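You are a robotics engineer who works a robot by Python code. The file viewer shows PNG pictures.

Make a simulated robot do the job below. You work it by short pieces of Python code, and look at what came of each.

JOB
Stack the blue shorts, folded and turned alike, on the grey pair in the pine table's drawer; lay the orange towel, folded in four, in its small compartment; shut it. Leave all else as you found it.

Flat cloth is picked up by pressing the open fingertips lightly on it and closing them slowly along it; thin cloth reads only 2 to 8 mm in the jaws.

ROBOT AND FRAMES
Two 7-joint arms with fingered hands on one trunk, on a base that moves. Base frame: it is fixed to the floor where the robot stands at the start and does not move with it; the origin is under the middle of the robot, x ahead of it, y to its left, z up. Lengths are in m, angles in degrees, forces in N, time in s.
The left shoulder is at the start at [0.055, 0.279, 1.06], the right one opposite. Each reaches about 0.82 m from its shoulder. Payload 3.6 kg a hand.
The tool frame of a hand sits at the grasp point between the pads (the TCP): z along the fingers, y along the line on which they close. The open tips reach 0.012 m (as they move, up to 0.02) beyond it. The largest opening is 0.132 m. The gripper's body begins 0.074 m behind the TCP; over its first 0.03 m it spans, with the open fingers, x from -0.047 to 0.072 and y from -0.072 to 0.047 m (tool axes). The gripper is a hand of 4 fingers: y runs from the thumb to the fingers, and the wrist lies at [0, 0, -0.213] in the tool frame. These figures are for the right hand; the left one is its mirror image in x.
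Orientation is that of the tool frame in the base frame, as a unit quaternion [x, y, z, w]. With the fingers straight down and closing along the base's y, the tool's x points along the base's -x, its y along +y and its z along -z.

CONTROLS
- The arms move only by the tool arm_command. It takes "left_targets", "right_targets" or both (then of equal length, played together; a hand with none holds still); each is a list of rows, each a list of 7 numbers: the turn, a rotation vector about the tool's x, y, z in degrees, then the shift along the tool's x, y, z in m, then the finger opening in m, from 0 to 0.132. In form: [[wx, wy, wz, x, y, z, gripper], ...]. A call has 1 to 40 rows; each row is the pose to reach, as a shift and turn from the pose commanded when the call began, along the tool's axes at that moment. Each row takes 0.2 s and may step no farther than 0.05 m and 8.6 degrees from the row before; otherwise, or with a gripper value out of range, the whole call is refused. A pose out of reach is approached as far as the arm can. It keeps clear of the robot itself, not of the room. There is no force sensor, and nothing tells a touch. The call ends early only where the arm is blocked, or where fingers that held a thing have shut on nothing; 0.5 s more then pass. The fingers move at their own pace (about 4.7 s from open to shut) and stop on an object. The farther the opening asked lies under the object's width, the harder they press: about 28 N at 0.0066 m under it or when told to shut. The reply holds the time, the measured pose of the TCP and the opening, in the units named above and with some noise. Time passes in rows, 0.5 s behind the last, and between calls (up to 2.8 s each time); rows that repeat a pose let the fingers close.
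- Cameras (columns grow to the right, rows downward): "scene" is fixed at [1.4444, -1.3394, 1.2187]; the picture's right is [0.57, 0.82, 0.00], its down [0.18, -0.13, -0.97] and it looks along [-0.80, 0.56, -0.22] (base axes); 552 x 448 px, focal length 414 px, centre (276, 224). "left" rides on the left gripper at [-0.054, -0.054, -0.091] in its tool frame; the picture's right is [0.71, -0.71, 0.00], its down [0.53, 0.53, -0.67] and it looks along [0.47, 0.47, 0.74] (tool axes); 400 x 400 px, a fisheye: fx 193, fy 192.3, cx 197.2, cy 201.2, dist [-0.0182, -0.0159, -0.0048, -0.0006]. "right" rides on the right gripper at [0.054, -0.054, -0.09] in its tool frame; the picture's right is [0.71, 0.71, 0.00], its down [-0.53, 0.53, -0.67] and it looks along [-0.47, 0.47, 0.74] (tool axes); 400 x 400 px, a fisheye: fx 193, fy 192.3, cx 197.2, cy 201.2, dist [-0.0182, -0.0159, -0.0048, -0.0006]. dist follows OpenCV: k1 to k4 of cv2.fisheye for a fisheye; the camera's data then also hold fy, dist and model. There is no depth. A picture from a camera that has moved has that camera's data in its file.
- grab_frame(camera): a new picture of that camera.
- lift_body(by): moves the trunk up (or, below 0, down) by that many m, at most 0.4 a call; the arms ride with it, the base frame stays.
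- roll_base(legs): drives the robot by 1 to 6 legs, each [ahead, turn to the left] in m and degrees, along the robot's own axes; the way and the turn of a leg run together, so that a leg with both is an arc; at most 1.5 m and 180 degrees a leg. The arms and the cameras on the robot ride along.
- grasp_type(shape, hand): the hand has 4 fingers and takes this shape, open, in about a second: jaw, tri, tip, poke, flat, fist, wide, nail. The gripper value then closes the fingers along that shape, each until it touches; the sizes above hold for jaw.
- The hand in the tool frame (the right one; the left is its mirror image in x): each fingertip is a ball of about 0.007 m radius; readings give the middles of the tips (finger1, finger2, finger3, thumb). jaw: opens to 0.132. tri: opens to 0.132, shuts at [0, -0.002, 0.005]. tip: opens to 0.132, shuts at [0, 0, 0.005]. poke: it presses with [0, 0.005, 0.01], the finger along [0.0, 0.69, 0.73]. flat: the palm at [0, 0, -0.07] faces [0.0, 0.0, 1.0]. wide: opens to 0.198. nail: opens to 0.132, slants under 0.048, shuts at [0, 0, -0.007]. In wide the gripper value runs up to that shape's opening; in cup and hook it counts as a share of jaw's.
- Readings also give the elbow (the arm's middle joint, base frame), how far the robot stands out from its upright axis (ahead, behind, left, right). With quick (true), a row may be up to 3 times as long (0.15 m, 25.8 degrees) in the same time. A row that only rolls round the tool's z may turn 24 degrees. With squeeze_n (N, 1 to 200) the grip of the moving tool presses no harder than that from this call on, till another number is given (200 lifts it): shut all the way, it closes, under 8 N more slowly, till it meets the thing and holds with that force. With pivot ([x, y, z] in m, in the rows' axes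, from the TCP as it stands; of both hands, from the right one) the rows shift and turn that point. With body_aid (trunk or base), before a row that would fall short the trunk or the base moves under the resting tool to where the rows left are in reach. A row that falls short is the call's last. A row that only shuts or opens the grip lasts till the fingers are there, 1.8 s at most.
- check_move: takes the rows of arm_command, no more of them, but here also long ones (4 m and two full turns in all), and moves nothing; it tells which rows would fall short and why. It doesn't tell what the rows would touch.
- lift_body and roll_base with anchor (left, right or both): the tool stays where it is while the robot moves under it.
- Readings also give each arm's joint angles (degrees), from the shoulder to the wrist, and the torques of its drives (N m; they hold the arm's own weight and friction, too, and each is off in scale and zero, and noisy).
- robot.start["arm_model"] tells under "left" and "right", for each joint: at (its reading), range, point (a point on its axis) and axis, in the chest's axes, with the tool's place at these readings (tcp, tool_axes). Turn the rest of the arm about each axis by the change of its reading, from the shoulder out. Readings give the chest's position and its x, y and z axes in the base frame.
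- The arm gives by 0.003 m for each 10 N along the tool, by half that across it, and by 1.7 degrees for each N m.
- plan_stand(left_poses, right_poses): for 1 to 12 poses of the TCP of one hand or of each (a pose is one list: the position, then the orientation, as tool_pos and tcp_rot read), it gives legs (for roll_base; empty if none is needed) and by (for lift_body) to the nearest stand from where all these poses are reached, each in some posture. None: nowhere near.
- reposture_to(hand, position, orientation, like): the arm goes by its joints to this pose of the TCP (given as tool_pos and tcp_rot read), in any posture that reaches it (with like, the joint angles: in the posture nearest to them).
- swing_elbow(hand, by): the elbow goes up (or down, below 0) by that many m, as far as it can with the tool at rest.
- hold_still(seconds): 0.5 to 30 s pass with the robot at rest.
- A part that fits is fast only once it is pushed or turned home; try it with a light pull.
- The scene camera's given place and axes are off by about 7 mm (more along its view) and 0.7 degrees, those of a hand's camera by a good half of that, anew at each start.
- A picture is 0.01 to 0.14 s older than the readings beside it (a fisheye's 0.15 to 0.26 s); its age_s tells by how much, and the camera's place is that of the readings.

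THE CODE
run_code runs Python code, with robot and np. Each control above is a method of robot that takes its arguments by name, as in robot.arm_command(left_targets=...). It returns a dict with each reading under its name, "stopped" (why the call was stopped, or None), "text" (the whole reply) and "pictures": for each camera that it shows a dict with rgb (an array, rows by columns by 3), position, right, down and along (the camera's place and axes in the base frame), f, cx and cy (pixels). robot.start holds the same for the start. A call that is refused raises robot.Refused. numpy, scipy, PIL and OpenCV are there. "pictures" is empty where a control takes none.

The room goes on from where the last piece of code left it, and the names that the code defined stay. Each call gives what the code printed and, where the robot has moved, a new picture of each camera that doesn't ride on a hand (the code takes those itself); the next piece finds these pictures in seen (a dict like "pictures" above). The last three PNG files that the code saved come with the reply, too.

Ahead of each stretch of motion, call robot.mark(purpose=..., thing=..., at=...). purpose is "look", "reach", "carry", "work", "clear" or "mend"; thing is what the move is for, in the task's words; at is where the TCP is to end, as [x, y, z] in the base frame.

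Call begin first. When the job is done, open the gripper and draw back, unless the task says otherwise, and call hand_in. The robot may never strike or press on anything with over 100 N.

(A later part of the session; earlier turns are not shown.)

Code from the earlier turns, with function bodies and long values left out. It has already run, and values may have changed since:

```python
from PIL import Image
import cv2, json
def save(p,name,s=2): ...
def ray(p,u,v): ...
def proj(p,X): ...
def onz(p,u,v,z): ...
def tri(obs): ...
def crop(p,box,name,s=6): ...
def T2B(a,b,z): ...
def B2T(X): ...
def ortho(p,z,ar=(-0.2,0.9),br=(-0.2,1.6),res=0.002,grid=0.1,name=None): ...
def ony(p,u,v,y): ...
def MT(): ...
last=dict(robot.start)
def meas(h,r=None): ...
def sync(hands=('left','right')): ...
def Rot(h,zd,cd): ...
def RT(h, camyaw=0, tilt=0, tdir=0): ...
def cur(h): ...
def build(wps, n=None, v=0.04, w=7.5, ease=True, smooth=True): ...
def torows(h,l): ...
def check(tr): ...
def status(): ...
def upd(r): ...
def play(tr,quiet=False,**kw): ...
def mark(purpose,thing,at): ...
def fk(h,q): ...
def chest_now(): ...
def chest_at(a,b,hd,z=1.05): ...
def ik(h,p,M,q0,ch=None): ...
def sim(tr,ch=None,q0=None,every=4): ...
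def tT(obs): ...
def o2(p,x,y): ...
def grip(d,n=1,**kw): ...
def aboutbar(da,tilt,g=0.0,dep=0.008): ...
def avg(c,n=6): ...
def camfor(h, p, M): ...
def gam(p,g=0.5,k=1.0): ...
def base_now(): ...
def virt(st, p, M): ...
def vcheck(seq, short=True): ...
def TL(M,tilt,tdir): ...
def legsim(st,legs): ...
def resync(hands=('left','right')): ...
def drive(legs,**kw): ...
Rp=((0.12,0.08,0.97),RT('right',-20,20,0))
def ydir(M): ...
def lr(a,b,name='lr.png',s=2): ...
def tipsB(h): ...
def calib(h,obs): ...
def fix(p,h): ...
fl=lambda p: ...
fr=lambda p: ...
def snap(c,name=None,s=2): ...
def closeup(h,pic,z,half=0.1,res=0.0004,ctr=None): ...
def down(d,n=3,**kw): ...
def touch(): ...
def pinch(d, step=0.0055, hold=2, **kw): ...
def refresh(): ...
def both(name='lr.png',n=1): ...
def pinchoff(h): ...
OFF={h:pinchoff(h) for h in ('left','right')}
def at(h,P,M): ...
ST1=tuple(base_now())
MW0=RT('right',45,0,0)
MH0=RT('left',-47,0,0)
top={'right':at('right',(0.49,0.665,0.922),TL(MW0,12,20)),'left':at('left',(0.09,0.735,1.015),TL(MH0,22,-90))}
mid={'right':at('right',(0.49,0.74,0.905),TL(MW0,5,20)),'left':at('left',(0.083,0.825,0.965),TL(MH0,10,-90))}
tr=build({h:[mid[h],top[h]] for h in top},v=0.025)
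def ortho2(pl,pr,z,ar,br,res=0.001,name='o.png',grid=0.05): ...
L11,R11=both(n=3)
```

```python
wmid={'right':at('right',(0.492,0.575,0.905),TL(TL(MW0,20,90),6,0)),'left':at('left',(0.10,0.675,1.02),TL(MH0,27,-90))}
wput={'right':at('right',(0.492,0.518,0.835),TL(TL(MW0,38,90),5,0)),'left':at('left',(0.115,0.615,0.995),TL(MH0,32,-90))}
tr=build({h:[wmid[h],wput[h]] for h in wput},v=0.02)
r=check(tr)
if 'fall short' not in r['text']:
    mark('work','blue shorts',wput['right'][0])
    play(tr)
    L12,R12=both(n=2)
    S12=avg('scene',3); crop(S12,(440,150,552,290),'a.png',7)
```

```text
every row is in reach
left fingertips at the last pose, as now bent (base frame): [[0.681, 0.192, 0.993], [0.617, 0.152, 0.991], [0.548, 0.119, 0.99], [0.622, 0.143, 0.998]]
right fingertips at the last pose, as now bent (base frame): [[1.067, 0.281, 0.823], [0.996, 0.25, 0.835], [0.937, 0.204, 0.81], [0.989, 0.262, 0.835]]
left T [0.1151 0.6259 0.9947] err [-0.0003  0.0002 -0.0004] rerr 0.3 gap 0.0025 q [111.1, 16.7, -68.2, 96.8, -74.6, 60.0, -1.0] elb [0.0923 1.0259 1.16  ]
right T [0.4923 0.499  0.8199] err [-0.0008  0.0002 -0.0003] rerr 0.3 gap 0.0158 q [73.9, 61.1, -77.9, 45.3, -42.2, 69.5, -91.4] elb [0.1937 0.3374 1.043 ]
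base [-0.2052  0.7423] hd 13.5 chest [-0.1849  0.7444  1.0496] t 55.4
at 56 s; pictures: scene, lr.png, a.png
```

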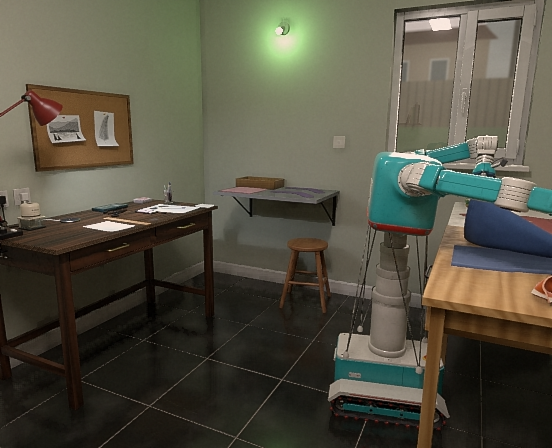

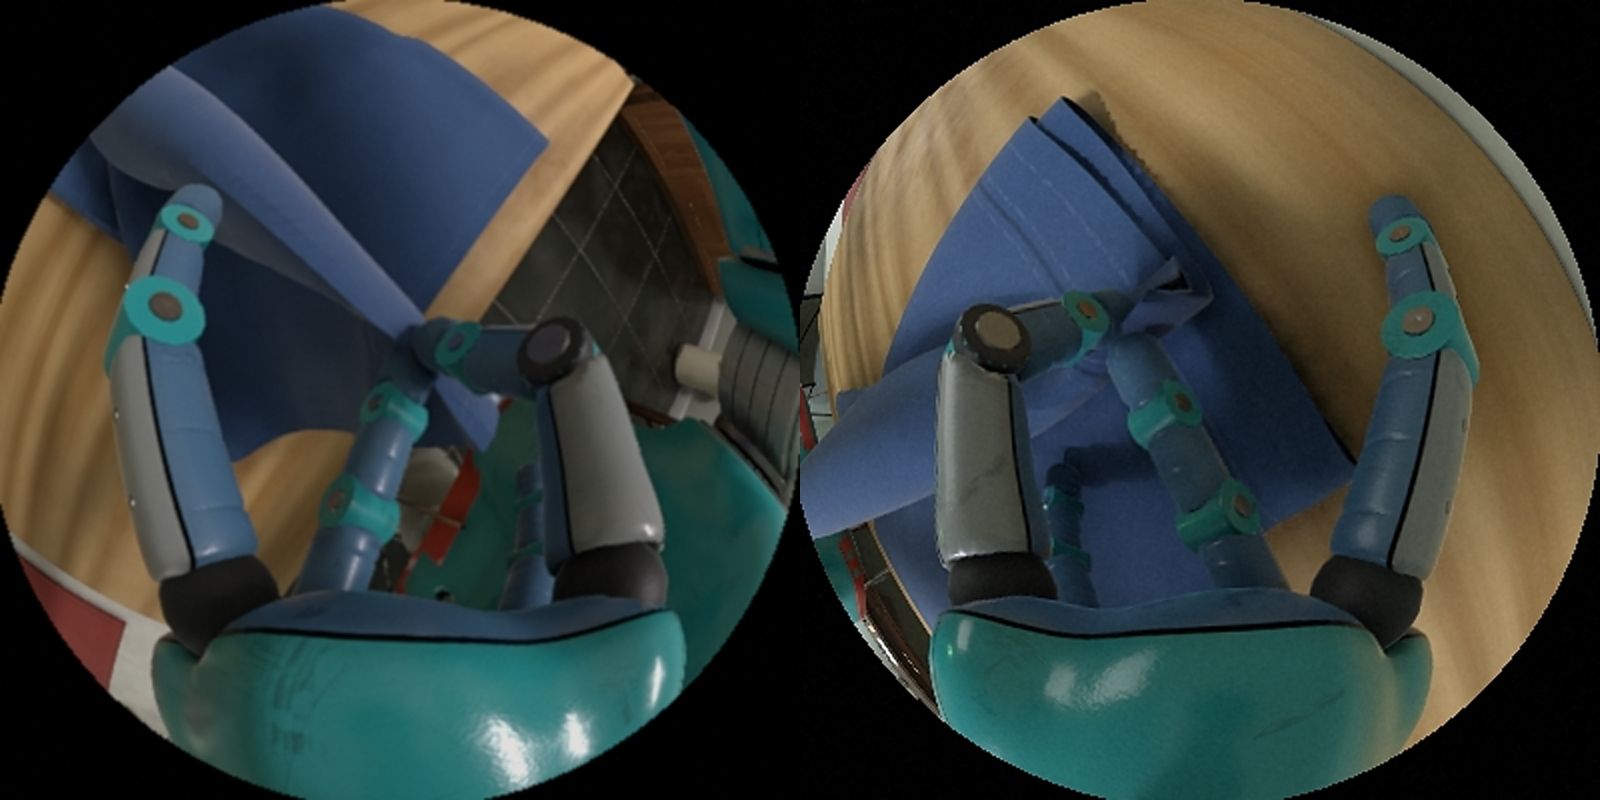

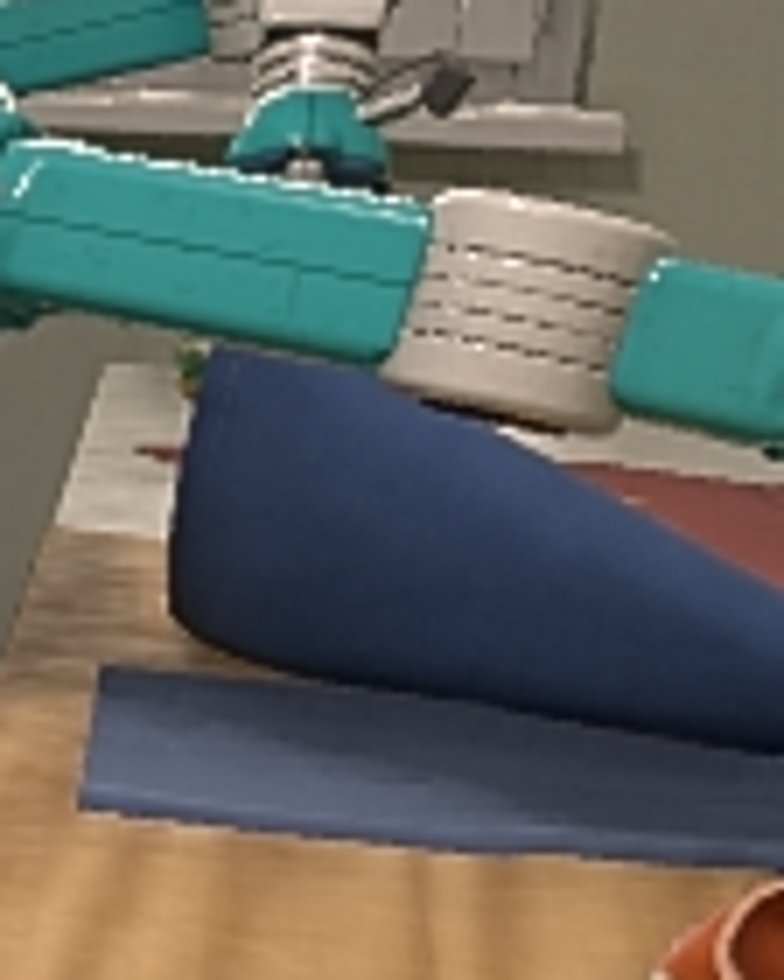

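```python
ortho(R12,0.81,ar=(0.3,0.6),br=(0.35,0.75),res=0.0005,grid=0.02,name='o.png')
p,Mx,_=cur('right')
mark('clear','blue shorts',p+[-0.02,-0.07,0.10])
l=[(p+np.array([0,-0.002,0.0022])*i,Mx,min(0.07,0.017+0.0065*i)) for i in range(1,9)]
play({'right':l},quiet=True); touch()
R13=snap('right','r.png')
```

```text
left z 0.9949 err [-0.6  0.6 -0.2] rerr 0.2 gap 0.0025 tips [[-0.076, 0.0004, 0.0039], [-0.0001, -0.0031, 0.0053], [0.0758, 0.0, 0.0044], [0.0004, -0.0127, 0.0043]] tq [13.38, 5.16, 7.07, -1.18, 0.06, -0.42, -0.05]
right z 0.8393 err [-0.6  0.9  1.5] rerr 0.3 gap 0.0722 tips [[0.0964, -0.0003, -0.0095], [-0.0004, 0.0451, 0.004], [-0.0969, -0.0001, -0.0093], [0.0001, -0.0421, 0.0042]] tq [16.01, 9.32, 2.04, -1.31, -0.3, -0.16, 0.09]
at 58 s; pictures: scene, o.png, r.png
```

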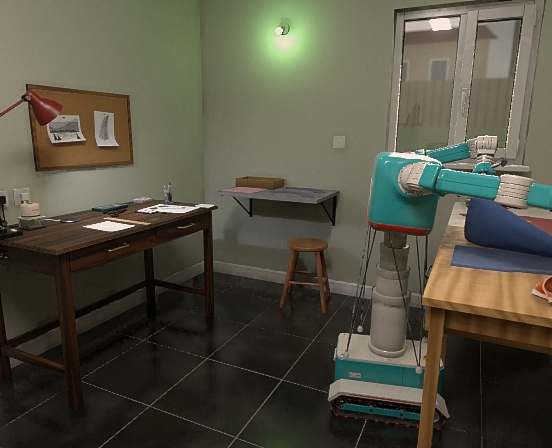

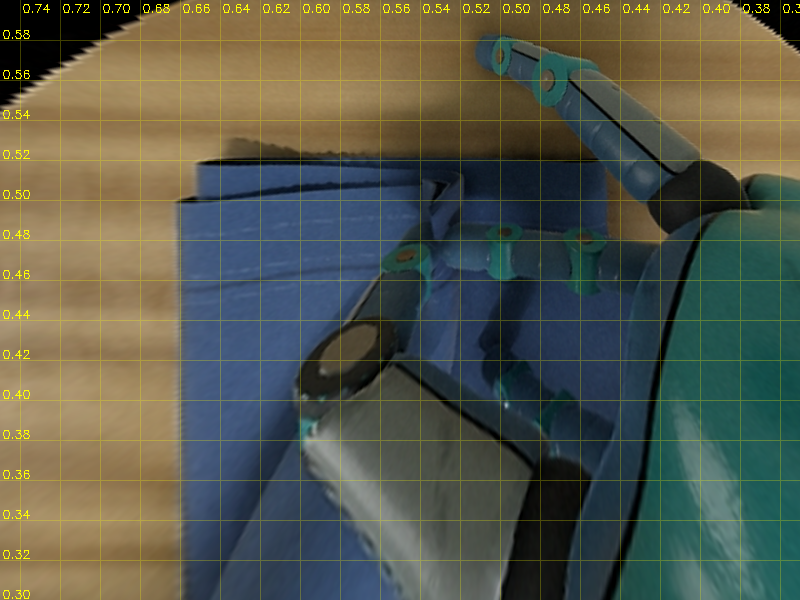

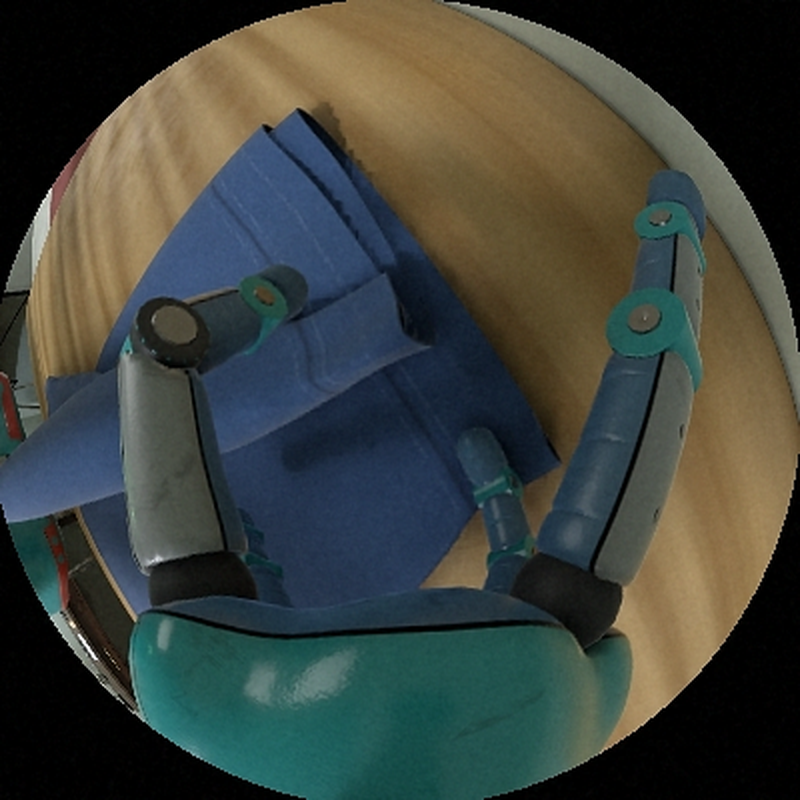

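```python
R13=avg('right',4); L13=avg('left',4)
a=cv2.resize(gam(R13,0.7)['rgb'][100:260,80:260],None,fx=5,fy=5,interpolation=cv2.INTER_CUBIC); b=cv2.resize(gam(L13,0.6)['rgb'][20:180,10:150],None,fx=5,fy=5,interpolation=cv2.INTER_CUBIC)
Image.fromarray(np.hstack([b,a])).save('lr.png')
print('cam',B2T(R13['position']),[B2T(x) for x in tipsB('right')])
for nm,(x,y) in dict(seam_end=(388,272),crease_end=(432,345),kink=(405,335),seam_band=(300,318),crease_band=(335,393),crease_far=(225,455),seam_far=(120,370),lowcorner=(560,463)).items():
    print(nm,[np.round(B2T(onz(*o2(R13,x,y),z))[:2],3) for z in (0.805,0.815,0.825,0.835,0.85)])
```

```text
cam [0.5367 0.4681 0.9447] [array([0.5878, 0.4784, 0.8555]), array([0.495 , 0.4507, 0.8084]), array([0.3953, 0.4776, 0.838 ]), array([0.4904, 0.5193, 0.8619])]
seam_end [array([0.506, 0.526]), array([0.508, 0.522]), array([0.51 , 0.518]), array([0.513, 0.514]), array([0.516, 0.507])]
crease_end [array([0.503, 0.492]), array([0.505, 0.49 ]), array([0.508, 0.489]), array([0.51 , 0.487]), array([0.514, 0.484])]
kink [array([0.497, 0.501]), array([0.499, 0.499]), array([0.502, 0.497]), array([0.505, 0.494]), array([0.509, 0.491])]
seam_band [array([0.462, 0.538]), array([0.467, 0.533]), array([0.473, 0.528]), array([0.478, 0.523]), array([0.486, 0.515])]
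crease_band [array([0.457, 0.501]), array([0.463, 0.499]), array([0.468, 0.496]), array([0.474, 0.494]), array([0.483, 0.49 ])]
crease_far [array([0.376, 0.514]), array([0.387, 0.511]), array([0.399, 0.508]), array([0.41 , 0.504]), array([0.428, 0.499])]
seam_far [array([0.306, 0.624]), array([0.322, 0.613]), array([0.339, 0.602]), array([0.355, 0.591]), array([0.38 , 0.574])]
lowcorner [array([0.519, 0.429]), array([0.52 , 0.431]), array([0.521, 0.434]), array([0.523, 0.437]), array([0.525, 0.441])]
at 58 s; pictures: lr.png
```

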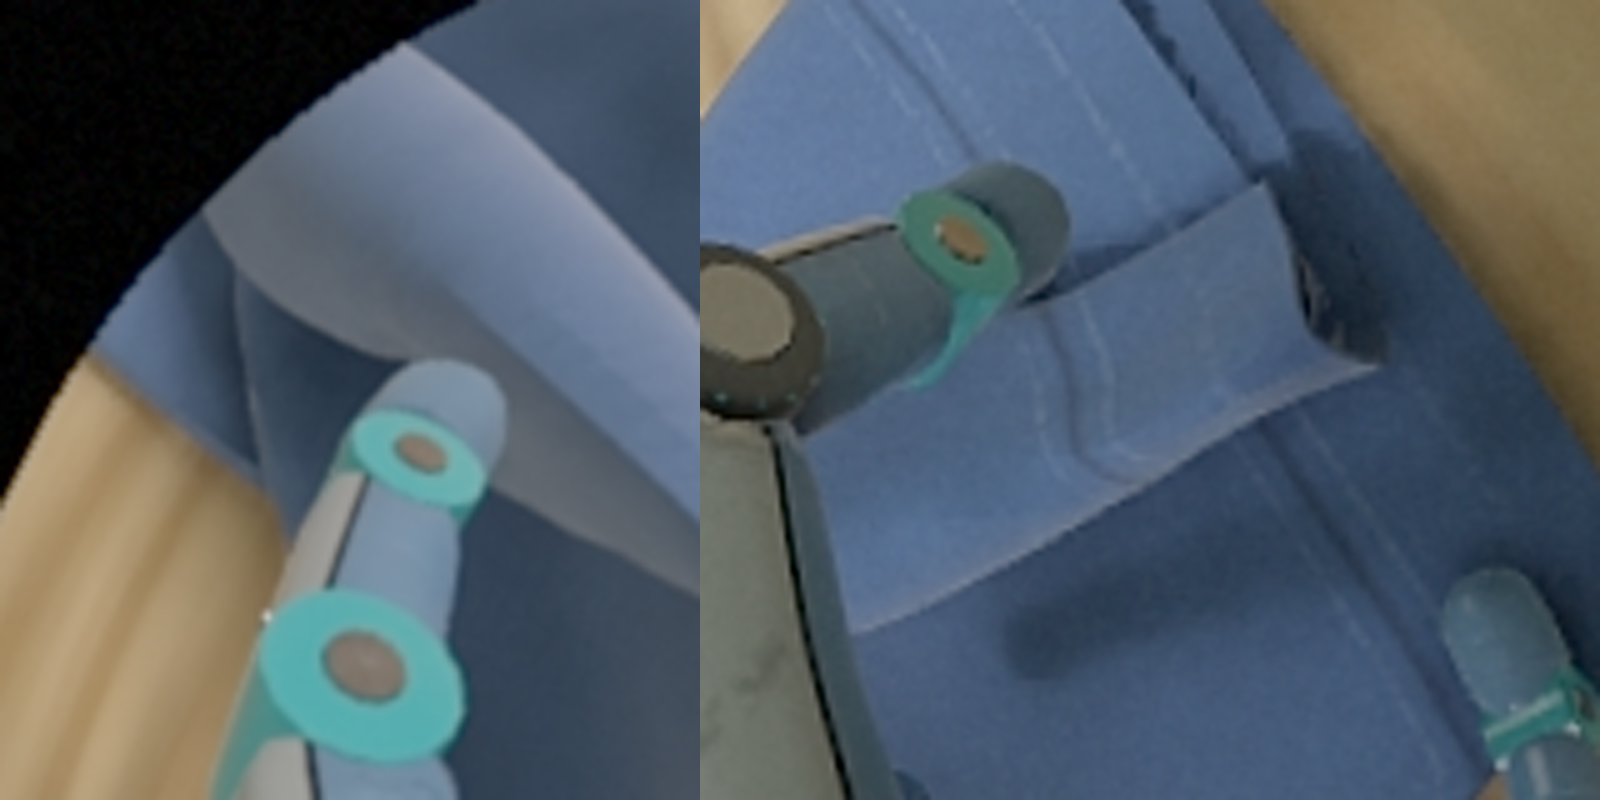

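```python
p,Mx,g=cur('right')
M2=TL(TL(MW0,-10,90),5,0)
tr=build({'right':[(p+[0,0.0,0.035],Mx,0.065),((0.485,0.515,0.875),M2,0.055)]},v=0.025)
r=check(tr)
if 'fall short' not in r['text']:
    mark('mend','blue shorts',(0.485,0.515,0.875))
    play(tr)
    R14=avg('right',3); save(R14,'r.png')
```

```text
every row is in reach
right fingertips at the last pose, as now bent (base frame): [[1.069, 0.3, 0.892], [1.011, 0.211, 0.879], [0.903, 0.202, 0.876], [0.969, 0.285, 0.863]]
left T [0.1153 0.6259 0.9948] err [-0.0002  0.0002 -0.0003] rerr 0.3 gap 0.0025 q [111.1, 16.8, -68.2, 96.9, -74.7, 60.0, -0.9] elb [0.0923 1.0259 1.16  ]
right T [0.4853 0.5151 0.8751] err [0.0003 0.0001 0.0001] rerr 0.3 gap 0.0554 q [100.2, 52.7, -103.4, 58.9, -75.9, 79.1, -53.1] elb [0.215  0.4129 1.1359]
base [-0.2052  0.7423] hd 13.5 chest [-0.1847  0.7444  1.0496] t 60.6
at 61 s; pictures: scene, r.png
```

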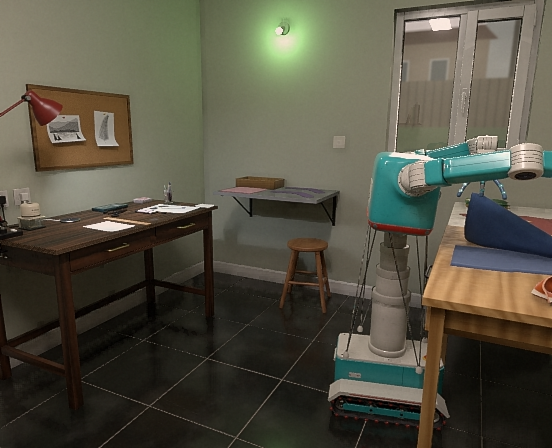

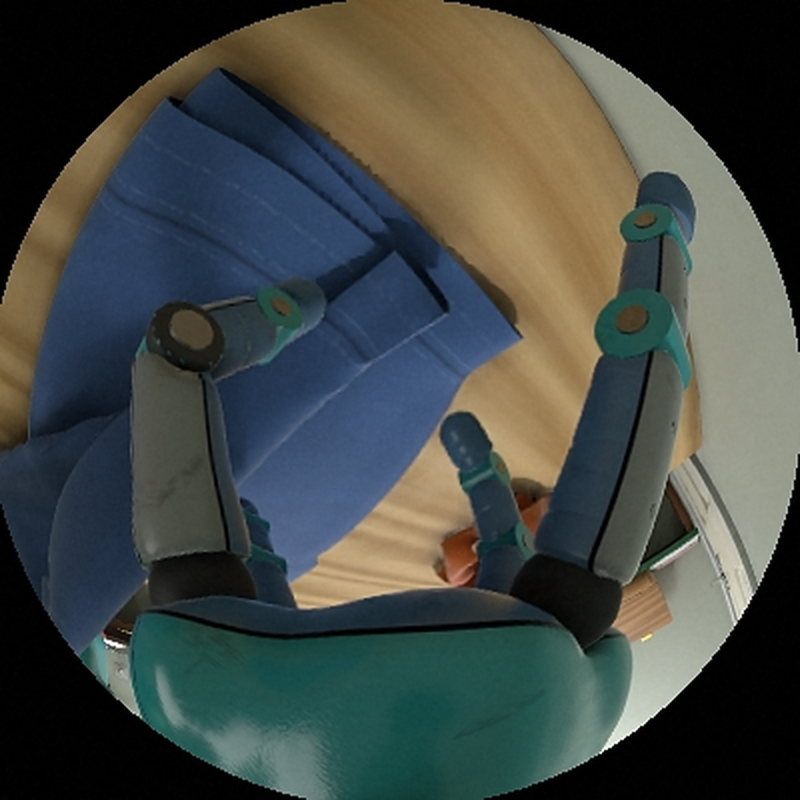

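```python
a=cv2.resize(gam(R14,0.7)['rgb'][90:220,130:270],None,fx=7,fy=7,interpolation=cv2.INTER_CUBIC); Image.fromarray(a).save('a.png')
tT([o2(R13,388,272),o2(R14,396,250)]); tT([o2(R13,432,345),o2(R14,449,313)]); tT([o2(R13,335,393),o2(R14,364,364)]); tT([o2(R13,560,463),o2(R14,522,337)])
tT([o2(R13,265,124),o2(R14,168,97)]); tT([o2(R13,299,108),o2(R14,220,67)])
ortho(R14,0.812,ar=(0.3,0.6),br=(0.35,0.75),res=0.0005,grid=0.02,name='o.png')
```

```text
[0.5089 0.5203 0.8189] [[np.float64(-0.1), np.float64(0.1)], [np.float64(0.1), np.float64(-0.0)]]
[0.507  0.4879 0.8286] [[np.float64(-2.1), np.float64(1.6)], [np.float64(1.3), np.float64(-1.6)]]
[0.465  0.4963 0.825 ] [[np.float64(-3.1), np.float64(2.3)], [np.float64(1.5), np.float64(-2.8)]]
[0.5192 0.4296 0.8085] [[np.float64(-0.0), np.float64(-0.0)], [np.float64(0.0), np.float64(0.0)]]
[0.5076 0.6312 0.8178] [[np.float64(-0.2), np.float64(0.2)], [np.float64(0.2), np.float64(-0.3)]]
[0.5256 0.6216 0.8168] [[np.float64(0.1), np.float64(-0.1)], [np.float64(-0.1), np.float64(0.1)]]
at 61 s; pictures: a.png, o.png
```

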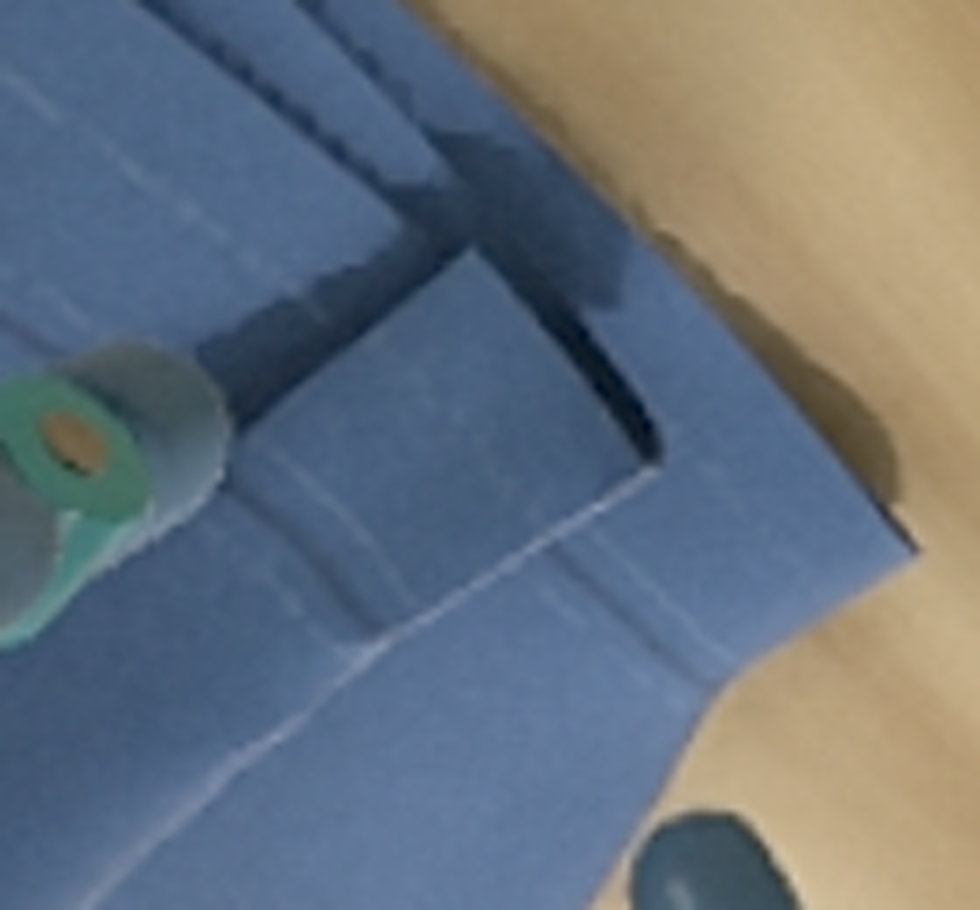

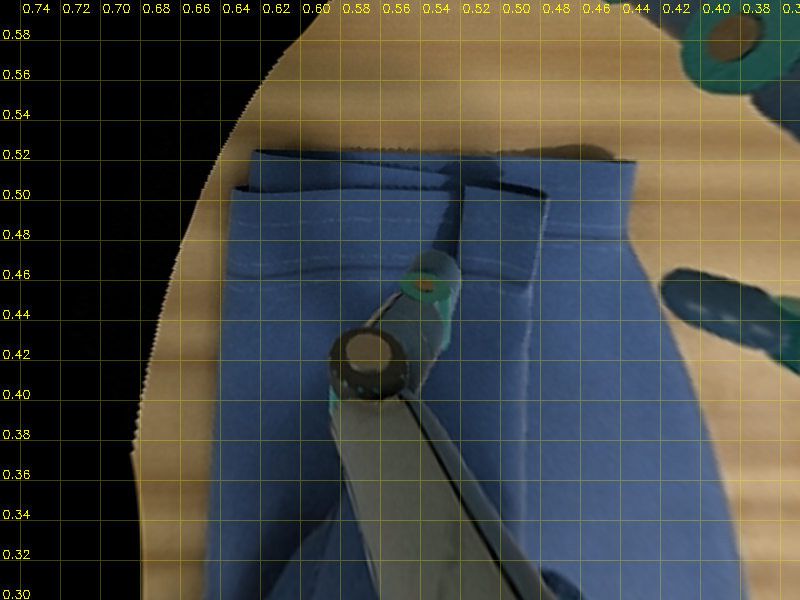

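```python
def curve3d(pa,A,pb,B,zr=(0.8,1.02)):
    B=np.array(B,float); Bd=np.concatenate([np.linspace(B[i],B[i+1],30) for i in range(len(B)-1)])/2-.5
    for x,y in A:
        d=ray(pa,x/2-.5,y/2-.5); ts=np.linspace(0.05,0.6,500); X=pa['position']+ts[:,None]*d; X=X[(X[:,2]>zr[0])&(X[:,2]<zr[1])]
        uv=proj(pb,X); D=np.linalg.norm(uv[:,None]-Bd[None],axis=2).min(1); i=D.argmin(); print((x,y),np.round(B2T(X[i]),3),'res %.1f'%D[i])
L14=avg('left',3)
Image.fromarray(np.hstack([cv2.resize(gam(x,0.6)['rgb'][130:330,0:150],None,fx=4,fy=4,interpolation=cv2.INTER_CUBIC) for x in (R13,R14)])).save('a.png')
save(gam(L14,0.7),'l.png')
s13=[(388,272),(300,318),(210,342),(120,370),(60,405),(20,440),(0,470)]
s14=[(396,250),(330,300),(215,375),(130,412),(95,437),(65,475),(50,530),(48,600)]
sL=[((x/5+10)*2,(y/5+20)*2) for x,y in [(205,215),(240,270),(320,325),(420,360),(500,490),(570,530),(700,595)]]
curve3d(R14,s14,R13,s13); print(); curve3d(L13,sL,R14,s14); print(); curve3d(L13,sL,R13,s13)
```

```text
(396, 250) [0.509 0.52  0.819] res 0.3
(330, 300) [0.477 0.527 0.823] res 0.5
(215, 375) [0.428 0.55  0.837] res 0.4
(130, 412) [0.381 0.576 0.835] res 0.3
(95, 437) [0.354 0.59  0.839] res 0.2
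(65, 475) [0.319 0.603 0.85 ] res 0.2
(50, 530) [0.288 0.606 0.875] res 0.3
(48, 600) [0.244 0.604 0.914] res 0.2

(102.0, 126.0) [0.311 0.601 0.896] res 0.1
(116.0, 148.0) [0.316 0.603 0.849] res 0.0
(148.0, 170.0) [0.266 0.607 0.875] res 0.2
(188.0, 184.0) [0.224 0.606 0.91 ] res 0.1
(220.0, 236.0) [0.203 0.614 0.854] res 0.2
(248.0, 252.0) [0.181 0.613 0.866] res 0.2
(300.0, 278.0) [0.149 0.611 0.898] res 0.6

(102.0, 126.0) [0.356 0.592 0.836] res 1.7
(116.0, 148.0) [0.312 0.604 0.856] res 0.1
(148.0, 170.0) [0.254 0.609 0.899] res 0.2
(188.0, 184.0) [0.221 0.607 0.922] res 0.4
(220.0, 236.0) [0.192 0.618 0.919] res 1.4
(248.0, 252.0) [0.177 0.617 0.918] res 5.6
(300.0, 278.0) [0.15  0.613 0.921] res 13.1
at 61 s; pictures: a.png, l.png
```

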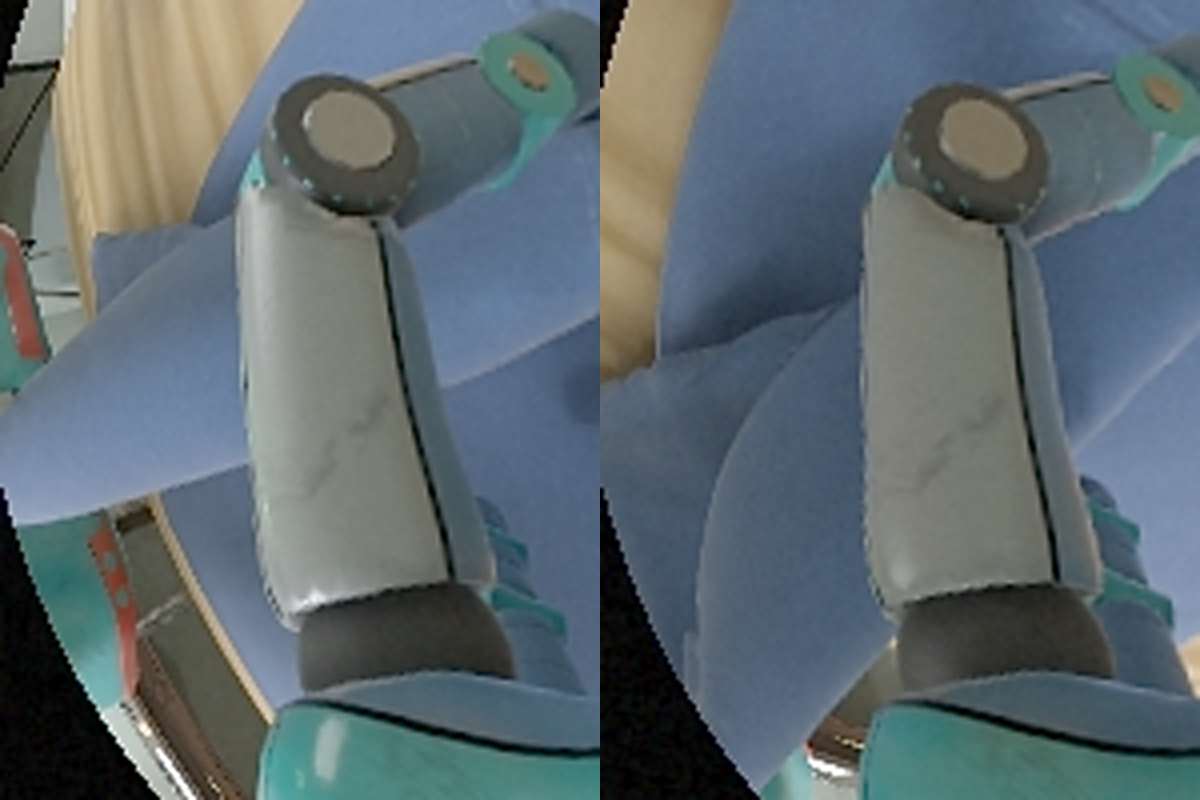

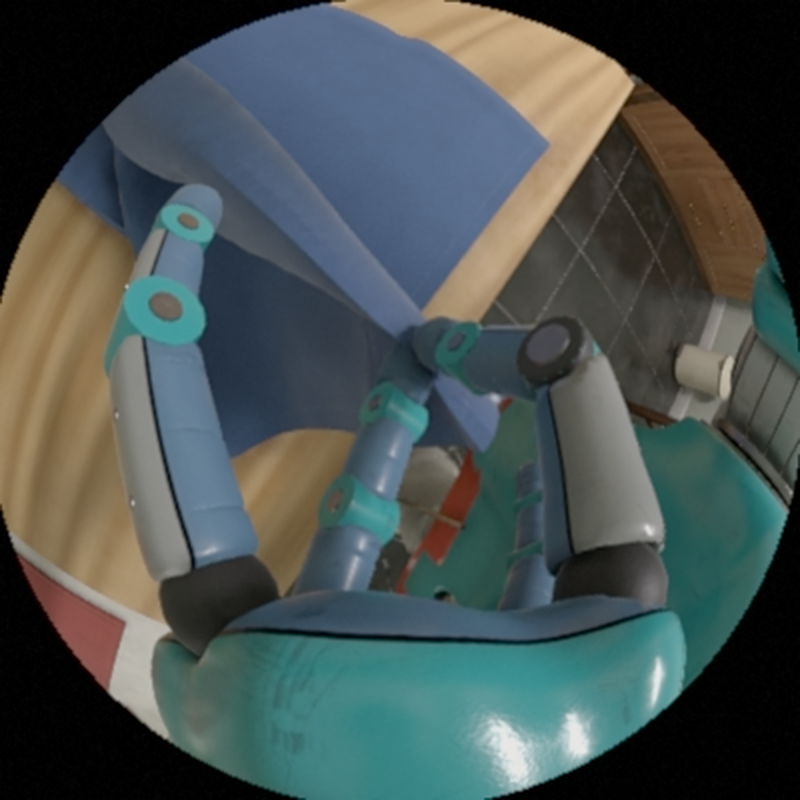

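```python
def tipat(P,M,g,which='thumb'):
    o=np.array([0,(-1 if which=='thumb' else 1)*(g/2+0.007),0.005]); return (np.array(P)-M@o,M,g)
M3=TL(TL(MW0,-32,90),-4,0)
w=[tipat((0.44,0.578,0.845),M3,0.075),tipat((0.435,0.575,0.8215),M3,0.075)]
tr=build({'right':w},v=0.02)
sim(tr); r=check(tr)
if 'fall short' not in r['text']:
    mark('mend','blue shorts',w[-1][0])
    play(tr,quiet=True); touch()
    R15=avg('right',2); save(gam(R15,0.8),'r.png')
```

```text
right 0 [0.477 0.521 0.875] [ 101.   51. -104.   59.  -76.   81.  -51.] e 0.0 0.0 elb [0.22 0.42 1.14]
right 4 [0.438 0.542 0.859] [ 102.   38. -111.   55.  -79.   95.  -47.] e 0.0 0.0 elb [0.23 0.49 1.12]
right 5 [0.437 0.54  0.849] [ 101.   38. -111.   55.  -79.   94.  -46.] e 0.0 0.0 elb [0.23 0.49 1.12]
every row is in reach
right fingertips at the last pose, as now bent (base frame): [[1.013, 0.298, 0.849], [0.951, 0.221, 0.863], [0.853, 0.203, 0.861], [0.919, 0.269, 0.826]]
left z 0.9948 err [-0.1  0.4 -0.3] rerr 0.3 gap 0.0025 tips [[-0.076, 0.0004, 0.0039], [-0.0001, -0.0031, 0.0053], [0.0758, 0.0, 0.0044], [0.0004, -0.0127, 0.0043]] tq [13.43, 5.41, 7.14, -1.04, 0.06, -0.44, -0.09]
right z 0.8488 err [-0.2  0.2 -0.5] rerr 0.2 gap 0.0749 tips [[0.0933, -0.0002, -0.0059], [0.0001, 0.0437, 0.005], [-0.0906, -0.0009, -0.004], [0.0002, -0.0447, 0.0051]] tq [20.85, 6.12, 2.43, -2.27, -0.31, 0.2, 0.11]
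at 62 s; pictures: scene, r.png
```

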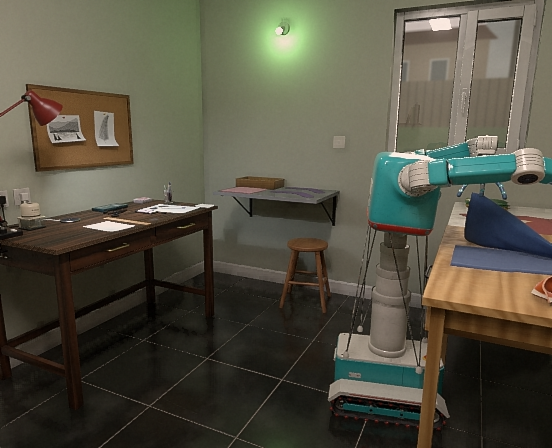

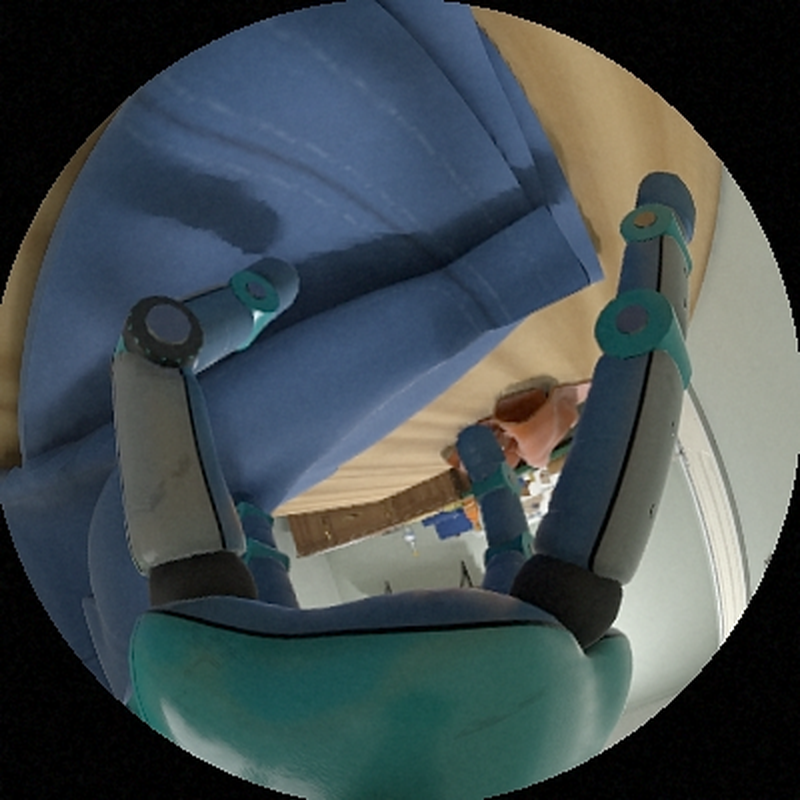

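```python
s15=[(547,205),(445,268),(400,280),(350,298),(300,320),(250,345),(200,372)]
curve3d(R15,s15,R14,s14)
print('body'); curve3d(R15,[(200,125),(280,165),(350,200)],R14,[(103,190),(160,215),(215,245),(270,280),(300,295)])
print([B2T(x) for x in tipsB('right')], B2T(R15['position']))
```

```text
(547, 205) [0.508 0.518 0.814] res 0.4
(445, 268) [0.466 0.527 0.817] res 0.8
(400, 280) [0.45  0.528 0.81 ] res 1.0
(350, 298) [0.43  0.533 0.805] res 0.7
(300, 320) [0.408 0.538 0.801] res 0.7
(250, 345) [0.386 0.548 0.8  ] res 0.9
(200, 372) [0.364 0.562 0.803] res 0.4
body
(200, 125) [0.469 0.618 0.825] res 0.1
(280, 165) [0.459 0.588 0.8  ] res 0.3
(350, 200) [0.464 0.568 0.809] res 0.1
[array([0.5302, 0.5434, 0.8472]), array([0.4382, 0.5004, 0.8678]), array([0.3466, 0.5429, 0.858 ]), array([0.435 , 0.5752, 0.8207])] [0.4933 0.6295 0.8945]
at 62 s; pictures: none, as the robot has not moved
```

```python
for z in (0.805,0.81):
    print('thumb shadow',B2T(onz(*o2(R15,255,222),z)),'flap shadow edge',B2T(onz(*o2(R15,380,237),z)),B2T(onz(*o2(R15,320,256),z)))
for x,y in [(400,280),(350,298),(300,320)]:
    print([np.round(B2T(onz(*o2(R15,x,y),z))[:2],3) for z in (0.81,0.82,0.83)])
print('R13 f3 tip (0.3953,0.4776,0.838) shadow',B2T(onz(*o2(R13,300,458),0.806)))
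print('R14 finger2 shadow')
a=cv2.resize(gam(R15,0.7)['rgb'][70:230,50:310],None,fx=5,fy=5,interpolation=cv2.INTER_CUBIC); Image.fromarray(a).save('a.png')
```

```text
thumb shadow [0.4425 0.5838 0.805 ] flap shadow edge [0.4576 0.5456 0.805 ] [0.441  0.5572 0.805 ]
thumb shadow [0.4454 0.5864 0.81  ] flap shadow edge [0.4596 0.5503 0.81  ] [0.444  0.5612 0.81  ]
[array([0.45 , 0.528]), array([0.455, 0.54 ]), array([0.46 , 0.552])]
[array([0.434, 0.538]), array([0.441, 0.549]), array([0.448, 0.559])]
[array([0.416, 0.547]), array([0.425, 0.557]), array([0.434, 0.566])]
R13 f3 tip (0.3953,0.4776,0.838) shadow [0.4225 0.4875 0.806 ]
R14 finger2 shadow
at 62 s; pictures: a.png
```

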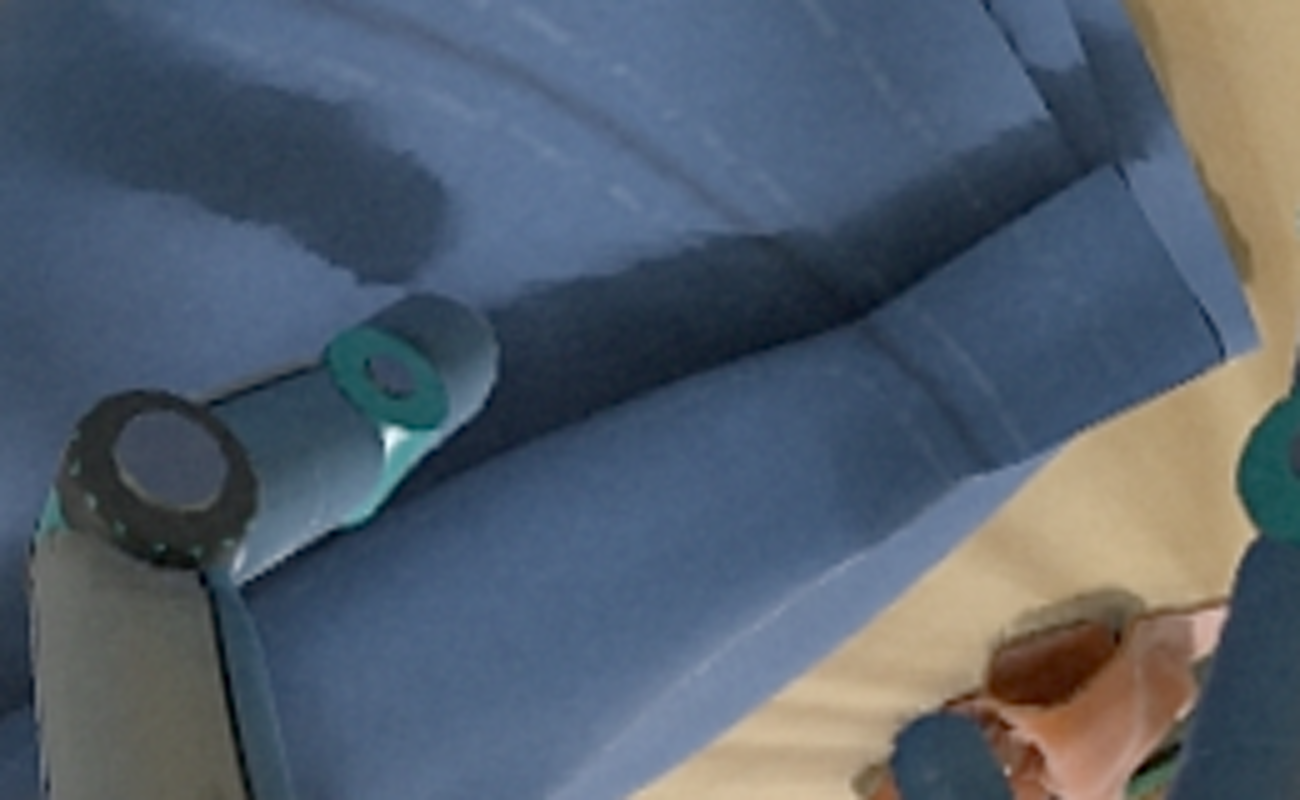

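```python
M4=TL(TL(MW0,-34,90),-11,0)
w=[tipat((0.432,0.572,0.8145),M4,0.075),tipat((0.428,0.535,0.8145),M4,0.075),tipat((0.43,0.515,0.828),M4,0.075)]
tr=build({'right':w},v=0.008,w=3,smooth=False)
r=check(tr)
if 'fall short' not in r['text']:
    play(tr,quiet=True); touch()
    R16=avg('right',2); save(gam(R16,0.8),'r.png')
```

```text
every row is in reach
right fingertips at the last pose, as now bent (base frame): [[1.041, 0.247, 0.844], [0.986, 0.164, 0.876], [0.886, 0.153, 0.877], [0.941, 0.221, 0.827]]
left z 0.9948 err [-0.2  0.4 -0.3] rerr 0.3 gap 0.0025 tips [[-0.076, 0.0004, 0.0039], [-0.0001, -0.0031, 0.0053], [0.0758, 0.0, 0.0044], [0.0004, -0.0127, 0.0043]] tq [13.42, 5.47, 7.23, -1.37, 0.08, -0.41, -0.12]
right z 0.8565 err [0.3 0.7 0. ] rerr 0.3 gap 0.075 tips [[0.0933, -0.0002, -0.0059], [0.0001, 0.0437, 0.005], [-0.0906, -0.0009, -0.004], [0.0002, -0.0447, 0.0051]] tq [20.24, 5.41, 2.15, -2.39, -0.31, 0.35, 0.04]
at 65 s; pictures: scene, r.png
```

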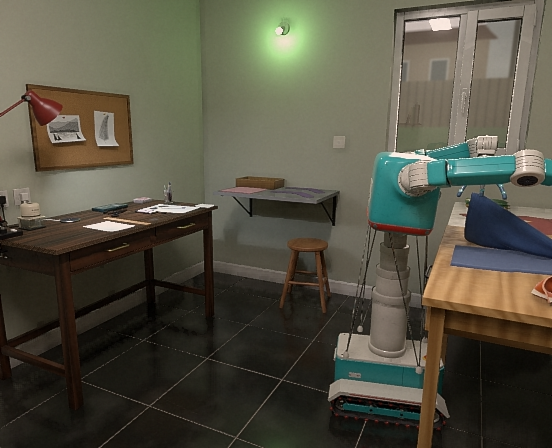

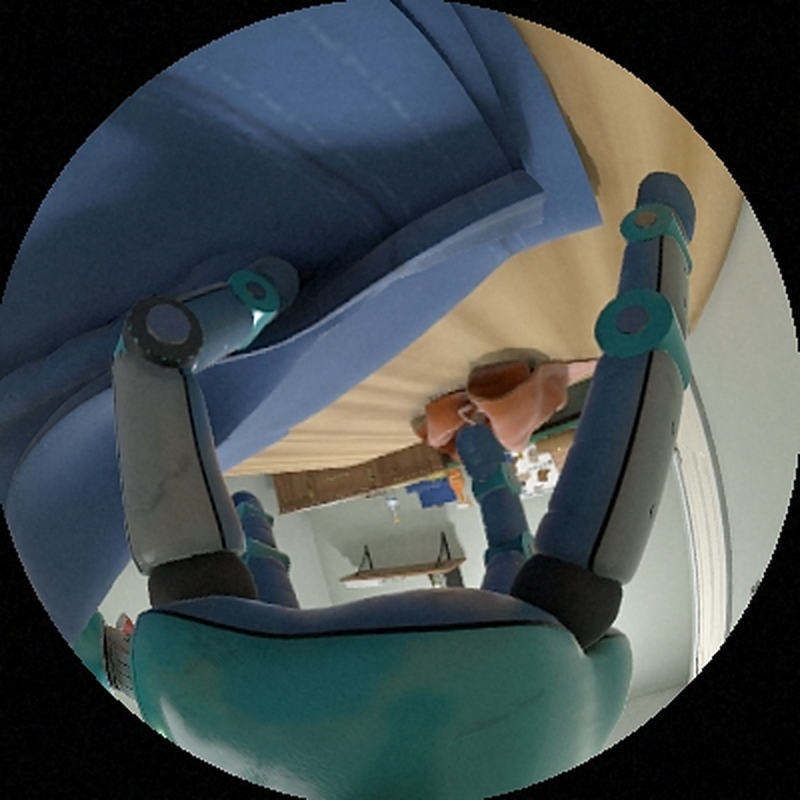

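```python
M5=TL(TL(MW0,-22,90),-9,0)
w=[tipat((0.436,0.487,0.840),M4,0.075),tipat((0.448,0.45,0.836),M5,0.075),tipat((0.458,0.41,0.828),M5,0.075),tipat((0.455,0.39,0.86),M5,0.075)]
tr=build({'right':w},v=0.012,w=3)
r=check(tr)
if 'fall short' not in r['text']:
    play(tr,quiet=True); touch()
    L17,R17=both(n=2)
```

```text
every row is in reach
right fingertips at the last pose, as now bent (base frame): [[1.128, 0.145, 0.872], [1.072, 0.059, 0.892], [0.972, 0.051, 0.898], [1.026, 0.127, 0.859]]
left z 0.9948 err [-0.2  0.4 -0.3] rerr 0.3 gap 0.0025 tips [[-0.076, 0.0004, 0.0039], [-0.0001, -0.0031, 0.0053], [0.0758, 0.0, 0.0044], [0.0004, -0.0127, 0.0043]] tq [13.26, 5.4, 7.01, -1.08, 0.01, -0.42, -0.1]
right z 0.8808 err [ 0.1  0.9 -0.2] rerr 0.2 gap 0.0751 tips [[0.0933, -0.0002, -0.0059], [0.0001, 0.0437, 0.005], [-0.0906, -0.0009, -0.004], [0.0002, -0.0447, 0.0051]] tq [18.61, 4.3, 2.69, -2.32, -0.21, 0.24, 0.03]
at 69 s; pictures: scene, lr.png
```

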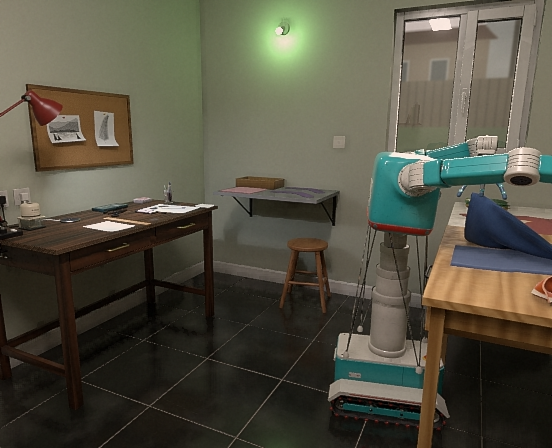

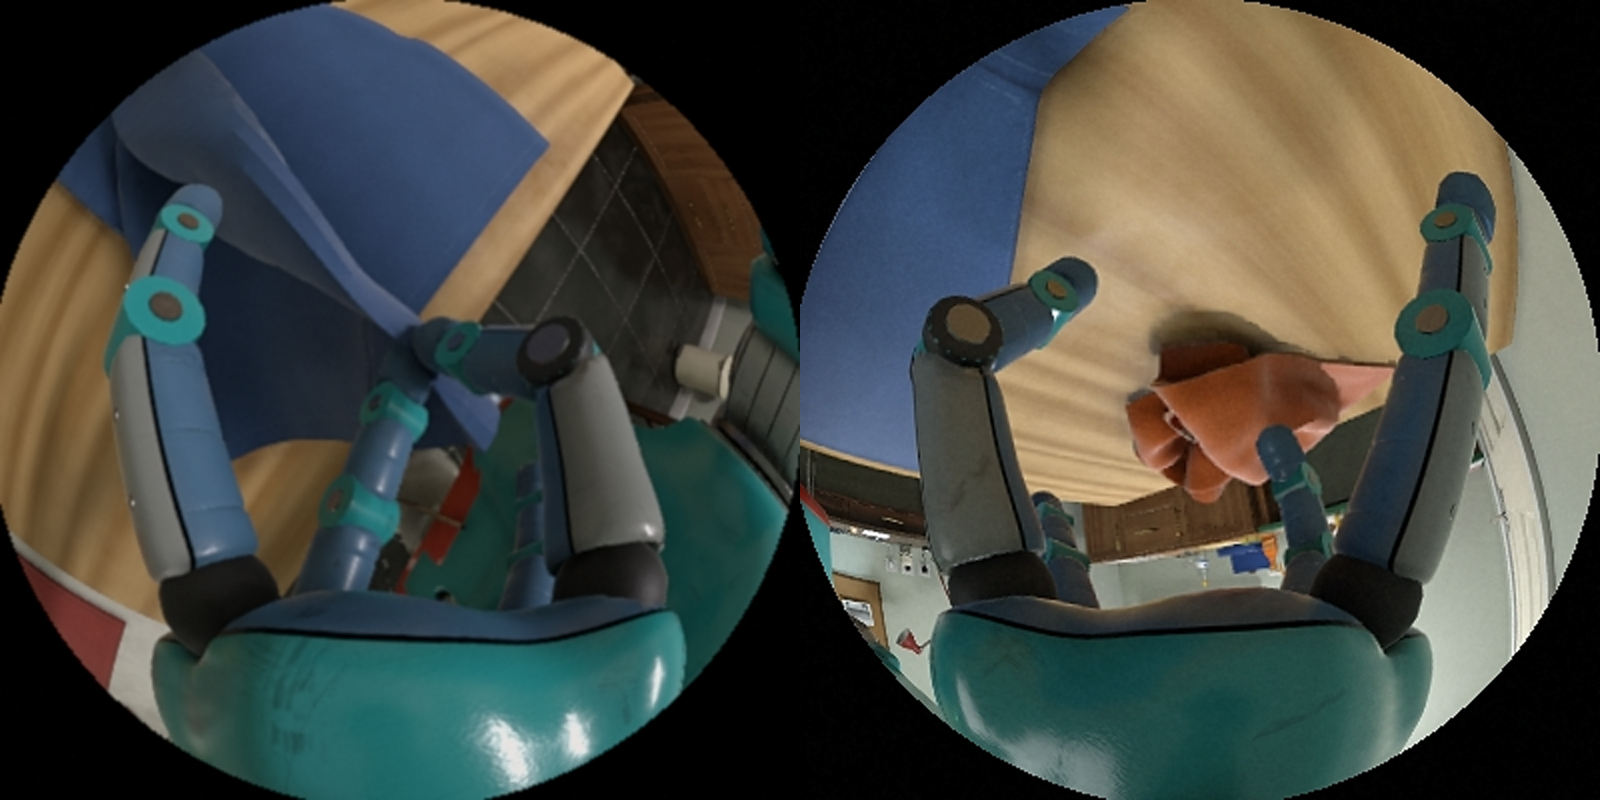

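```python
M6=TL(TL(MW0,25,90),10,0)
tr=build({'right':[((0.44,0.43,0.95),M6,0.075)]})
r=check(tr)
if 'fall short' not in r['text']:
    mark('clear','blue shorts',(0.44,0.43,0.95))
    play(tr,quiet=True)
    R18=avg('right',2); save(gam(R18,0.8),'r.png')
```

```text
every row is in reach
right fingertips at the last pose, as now bent (base frame): [[1.073, 0.198, 0.972], [1.015, 0.124, 0.927], [0.917, 0.107, 0.938], [0.969, 0.189, 0.963]]
at 71 s; pictures: scene, r.png
```

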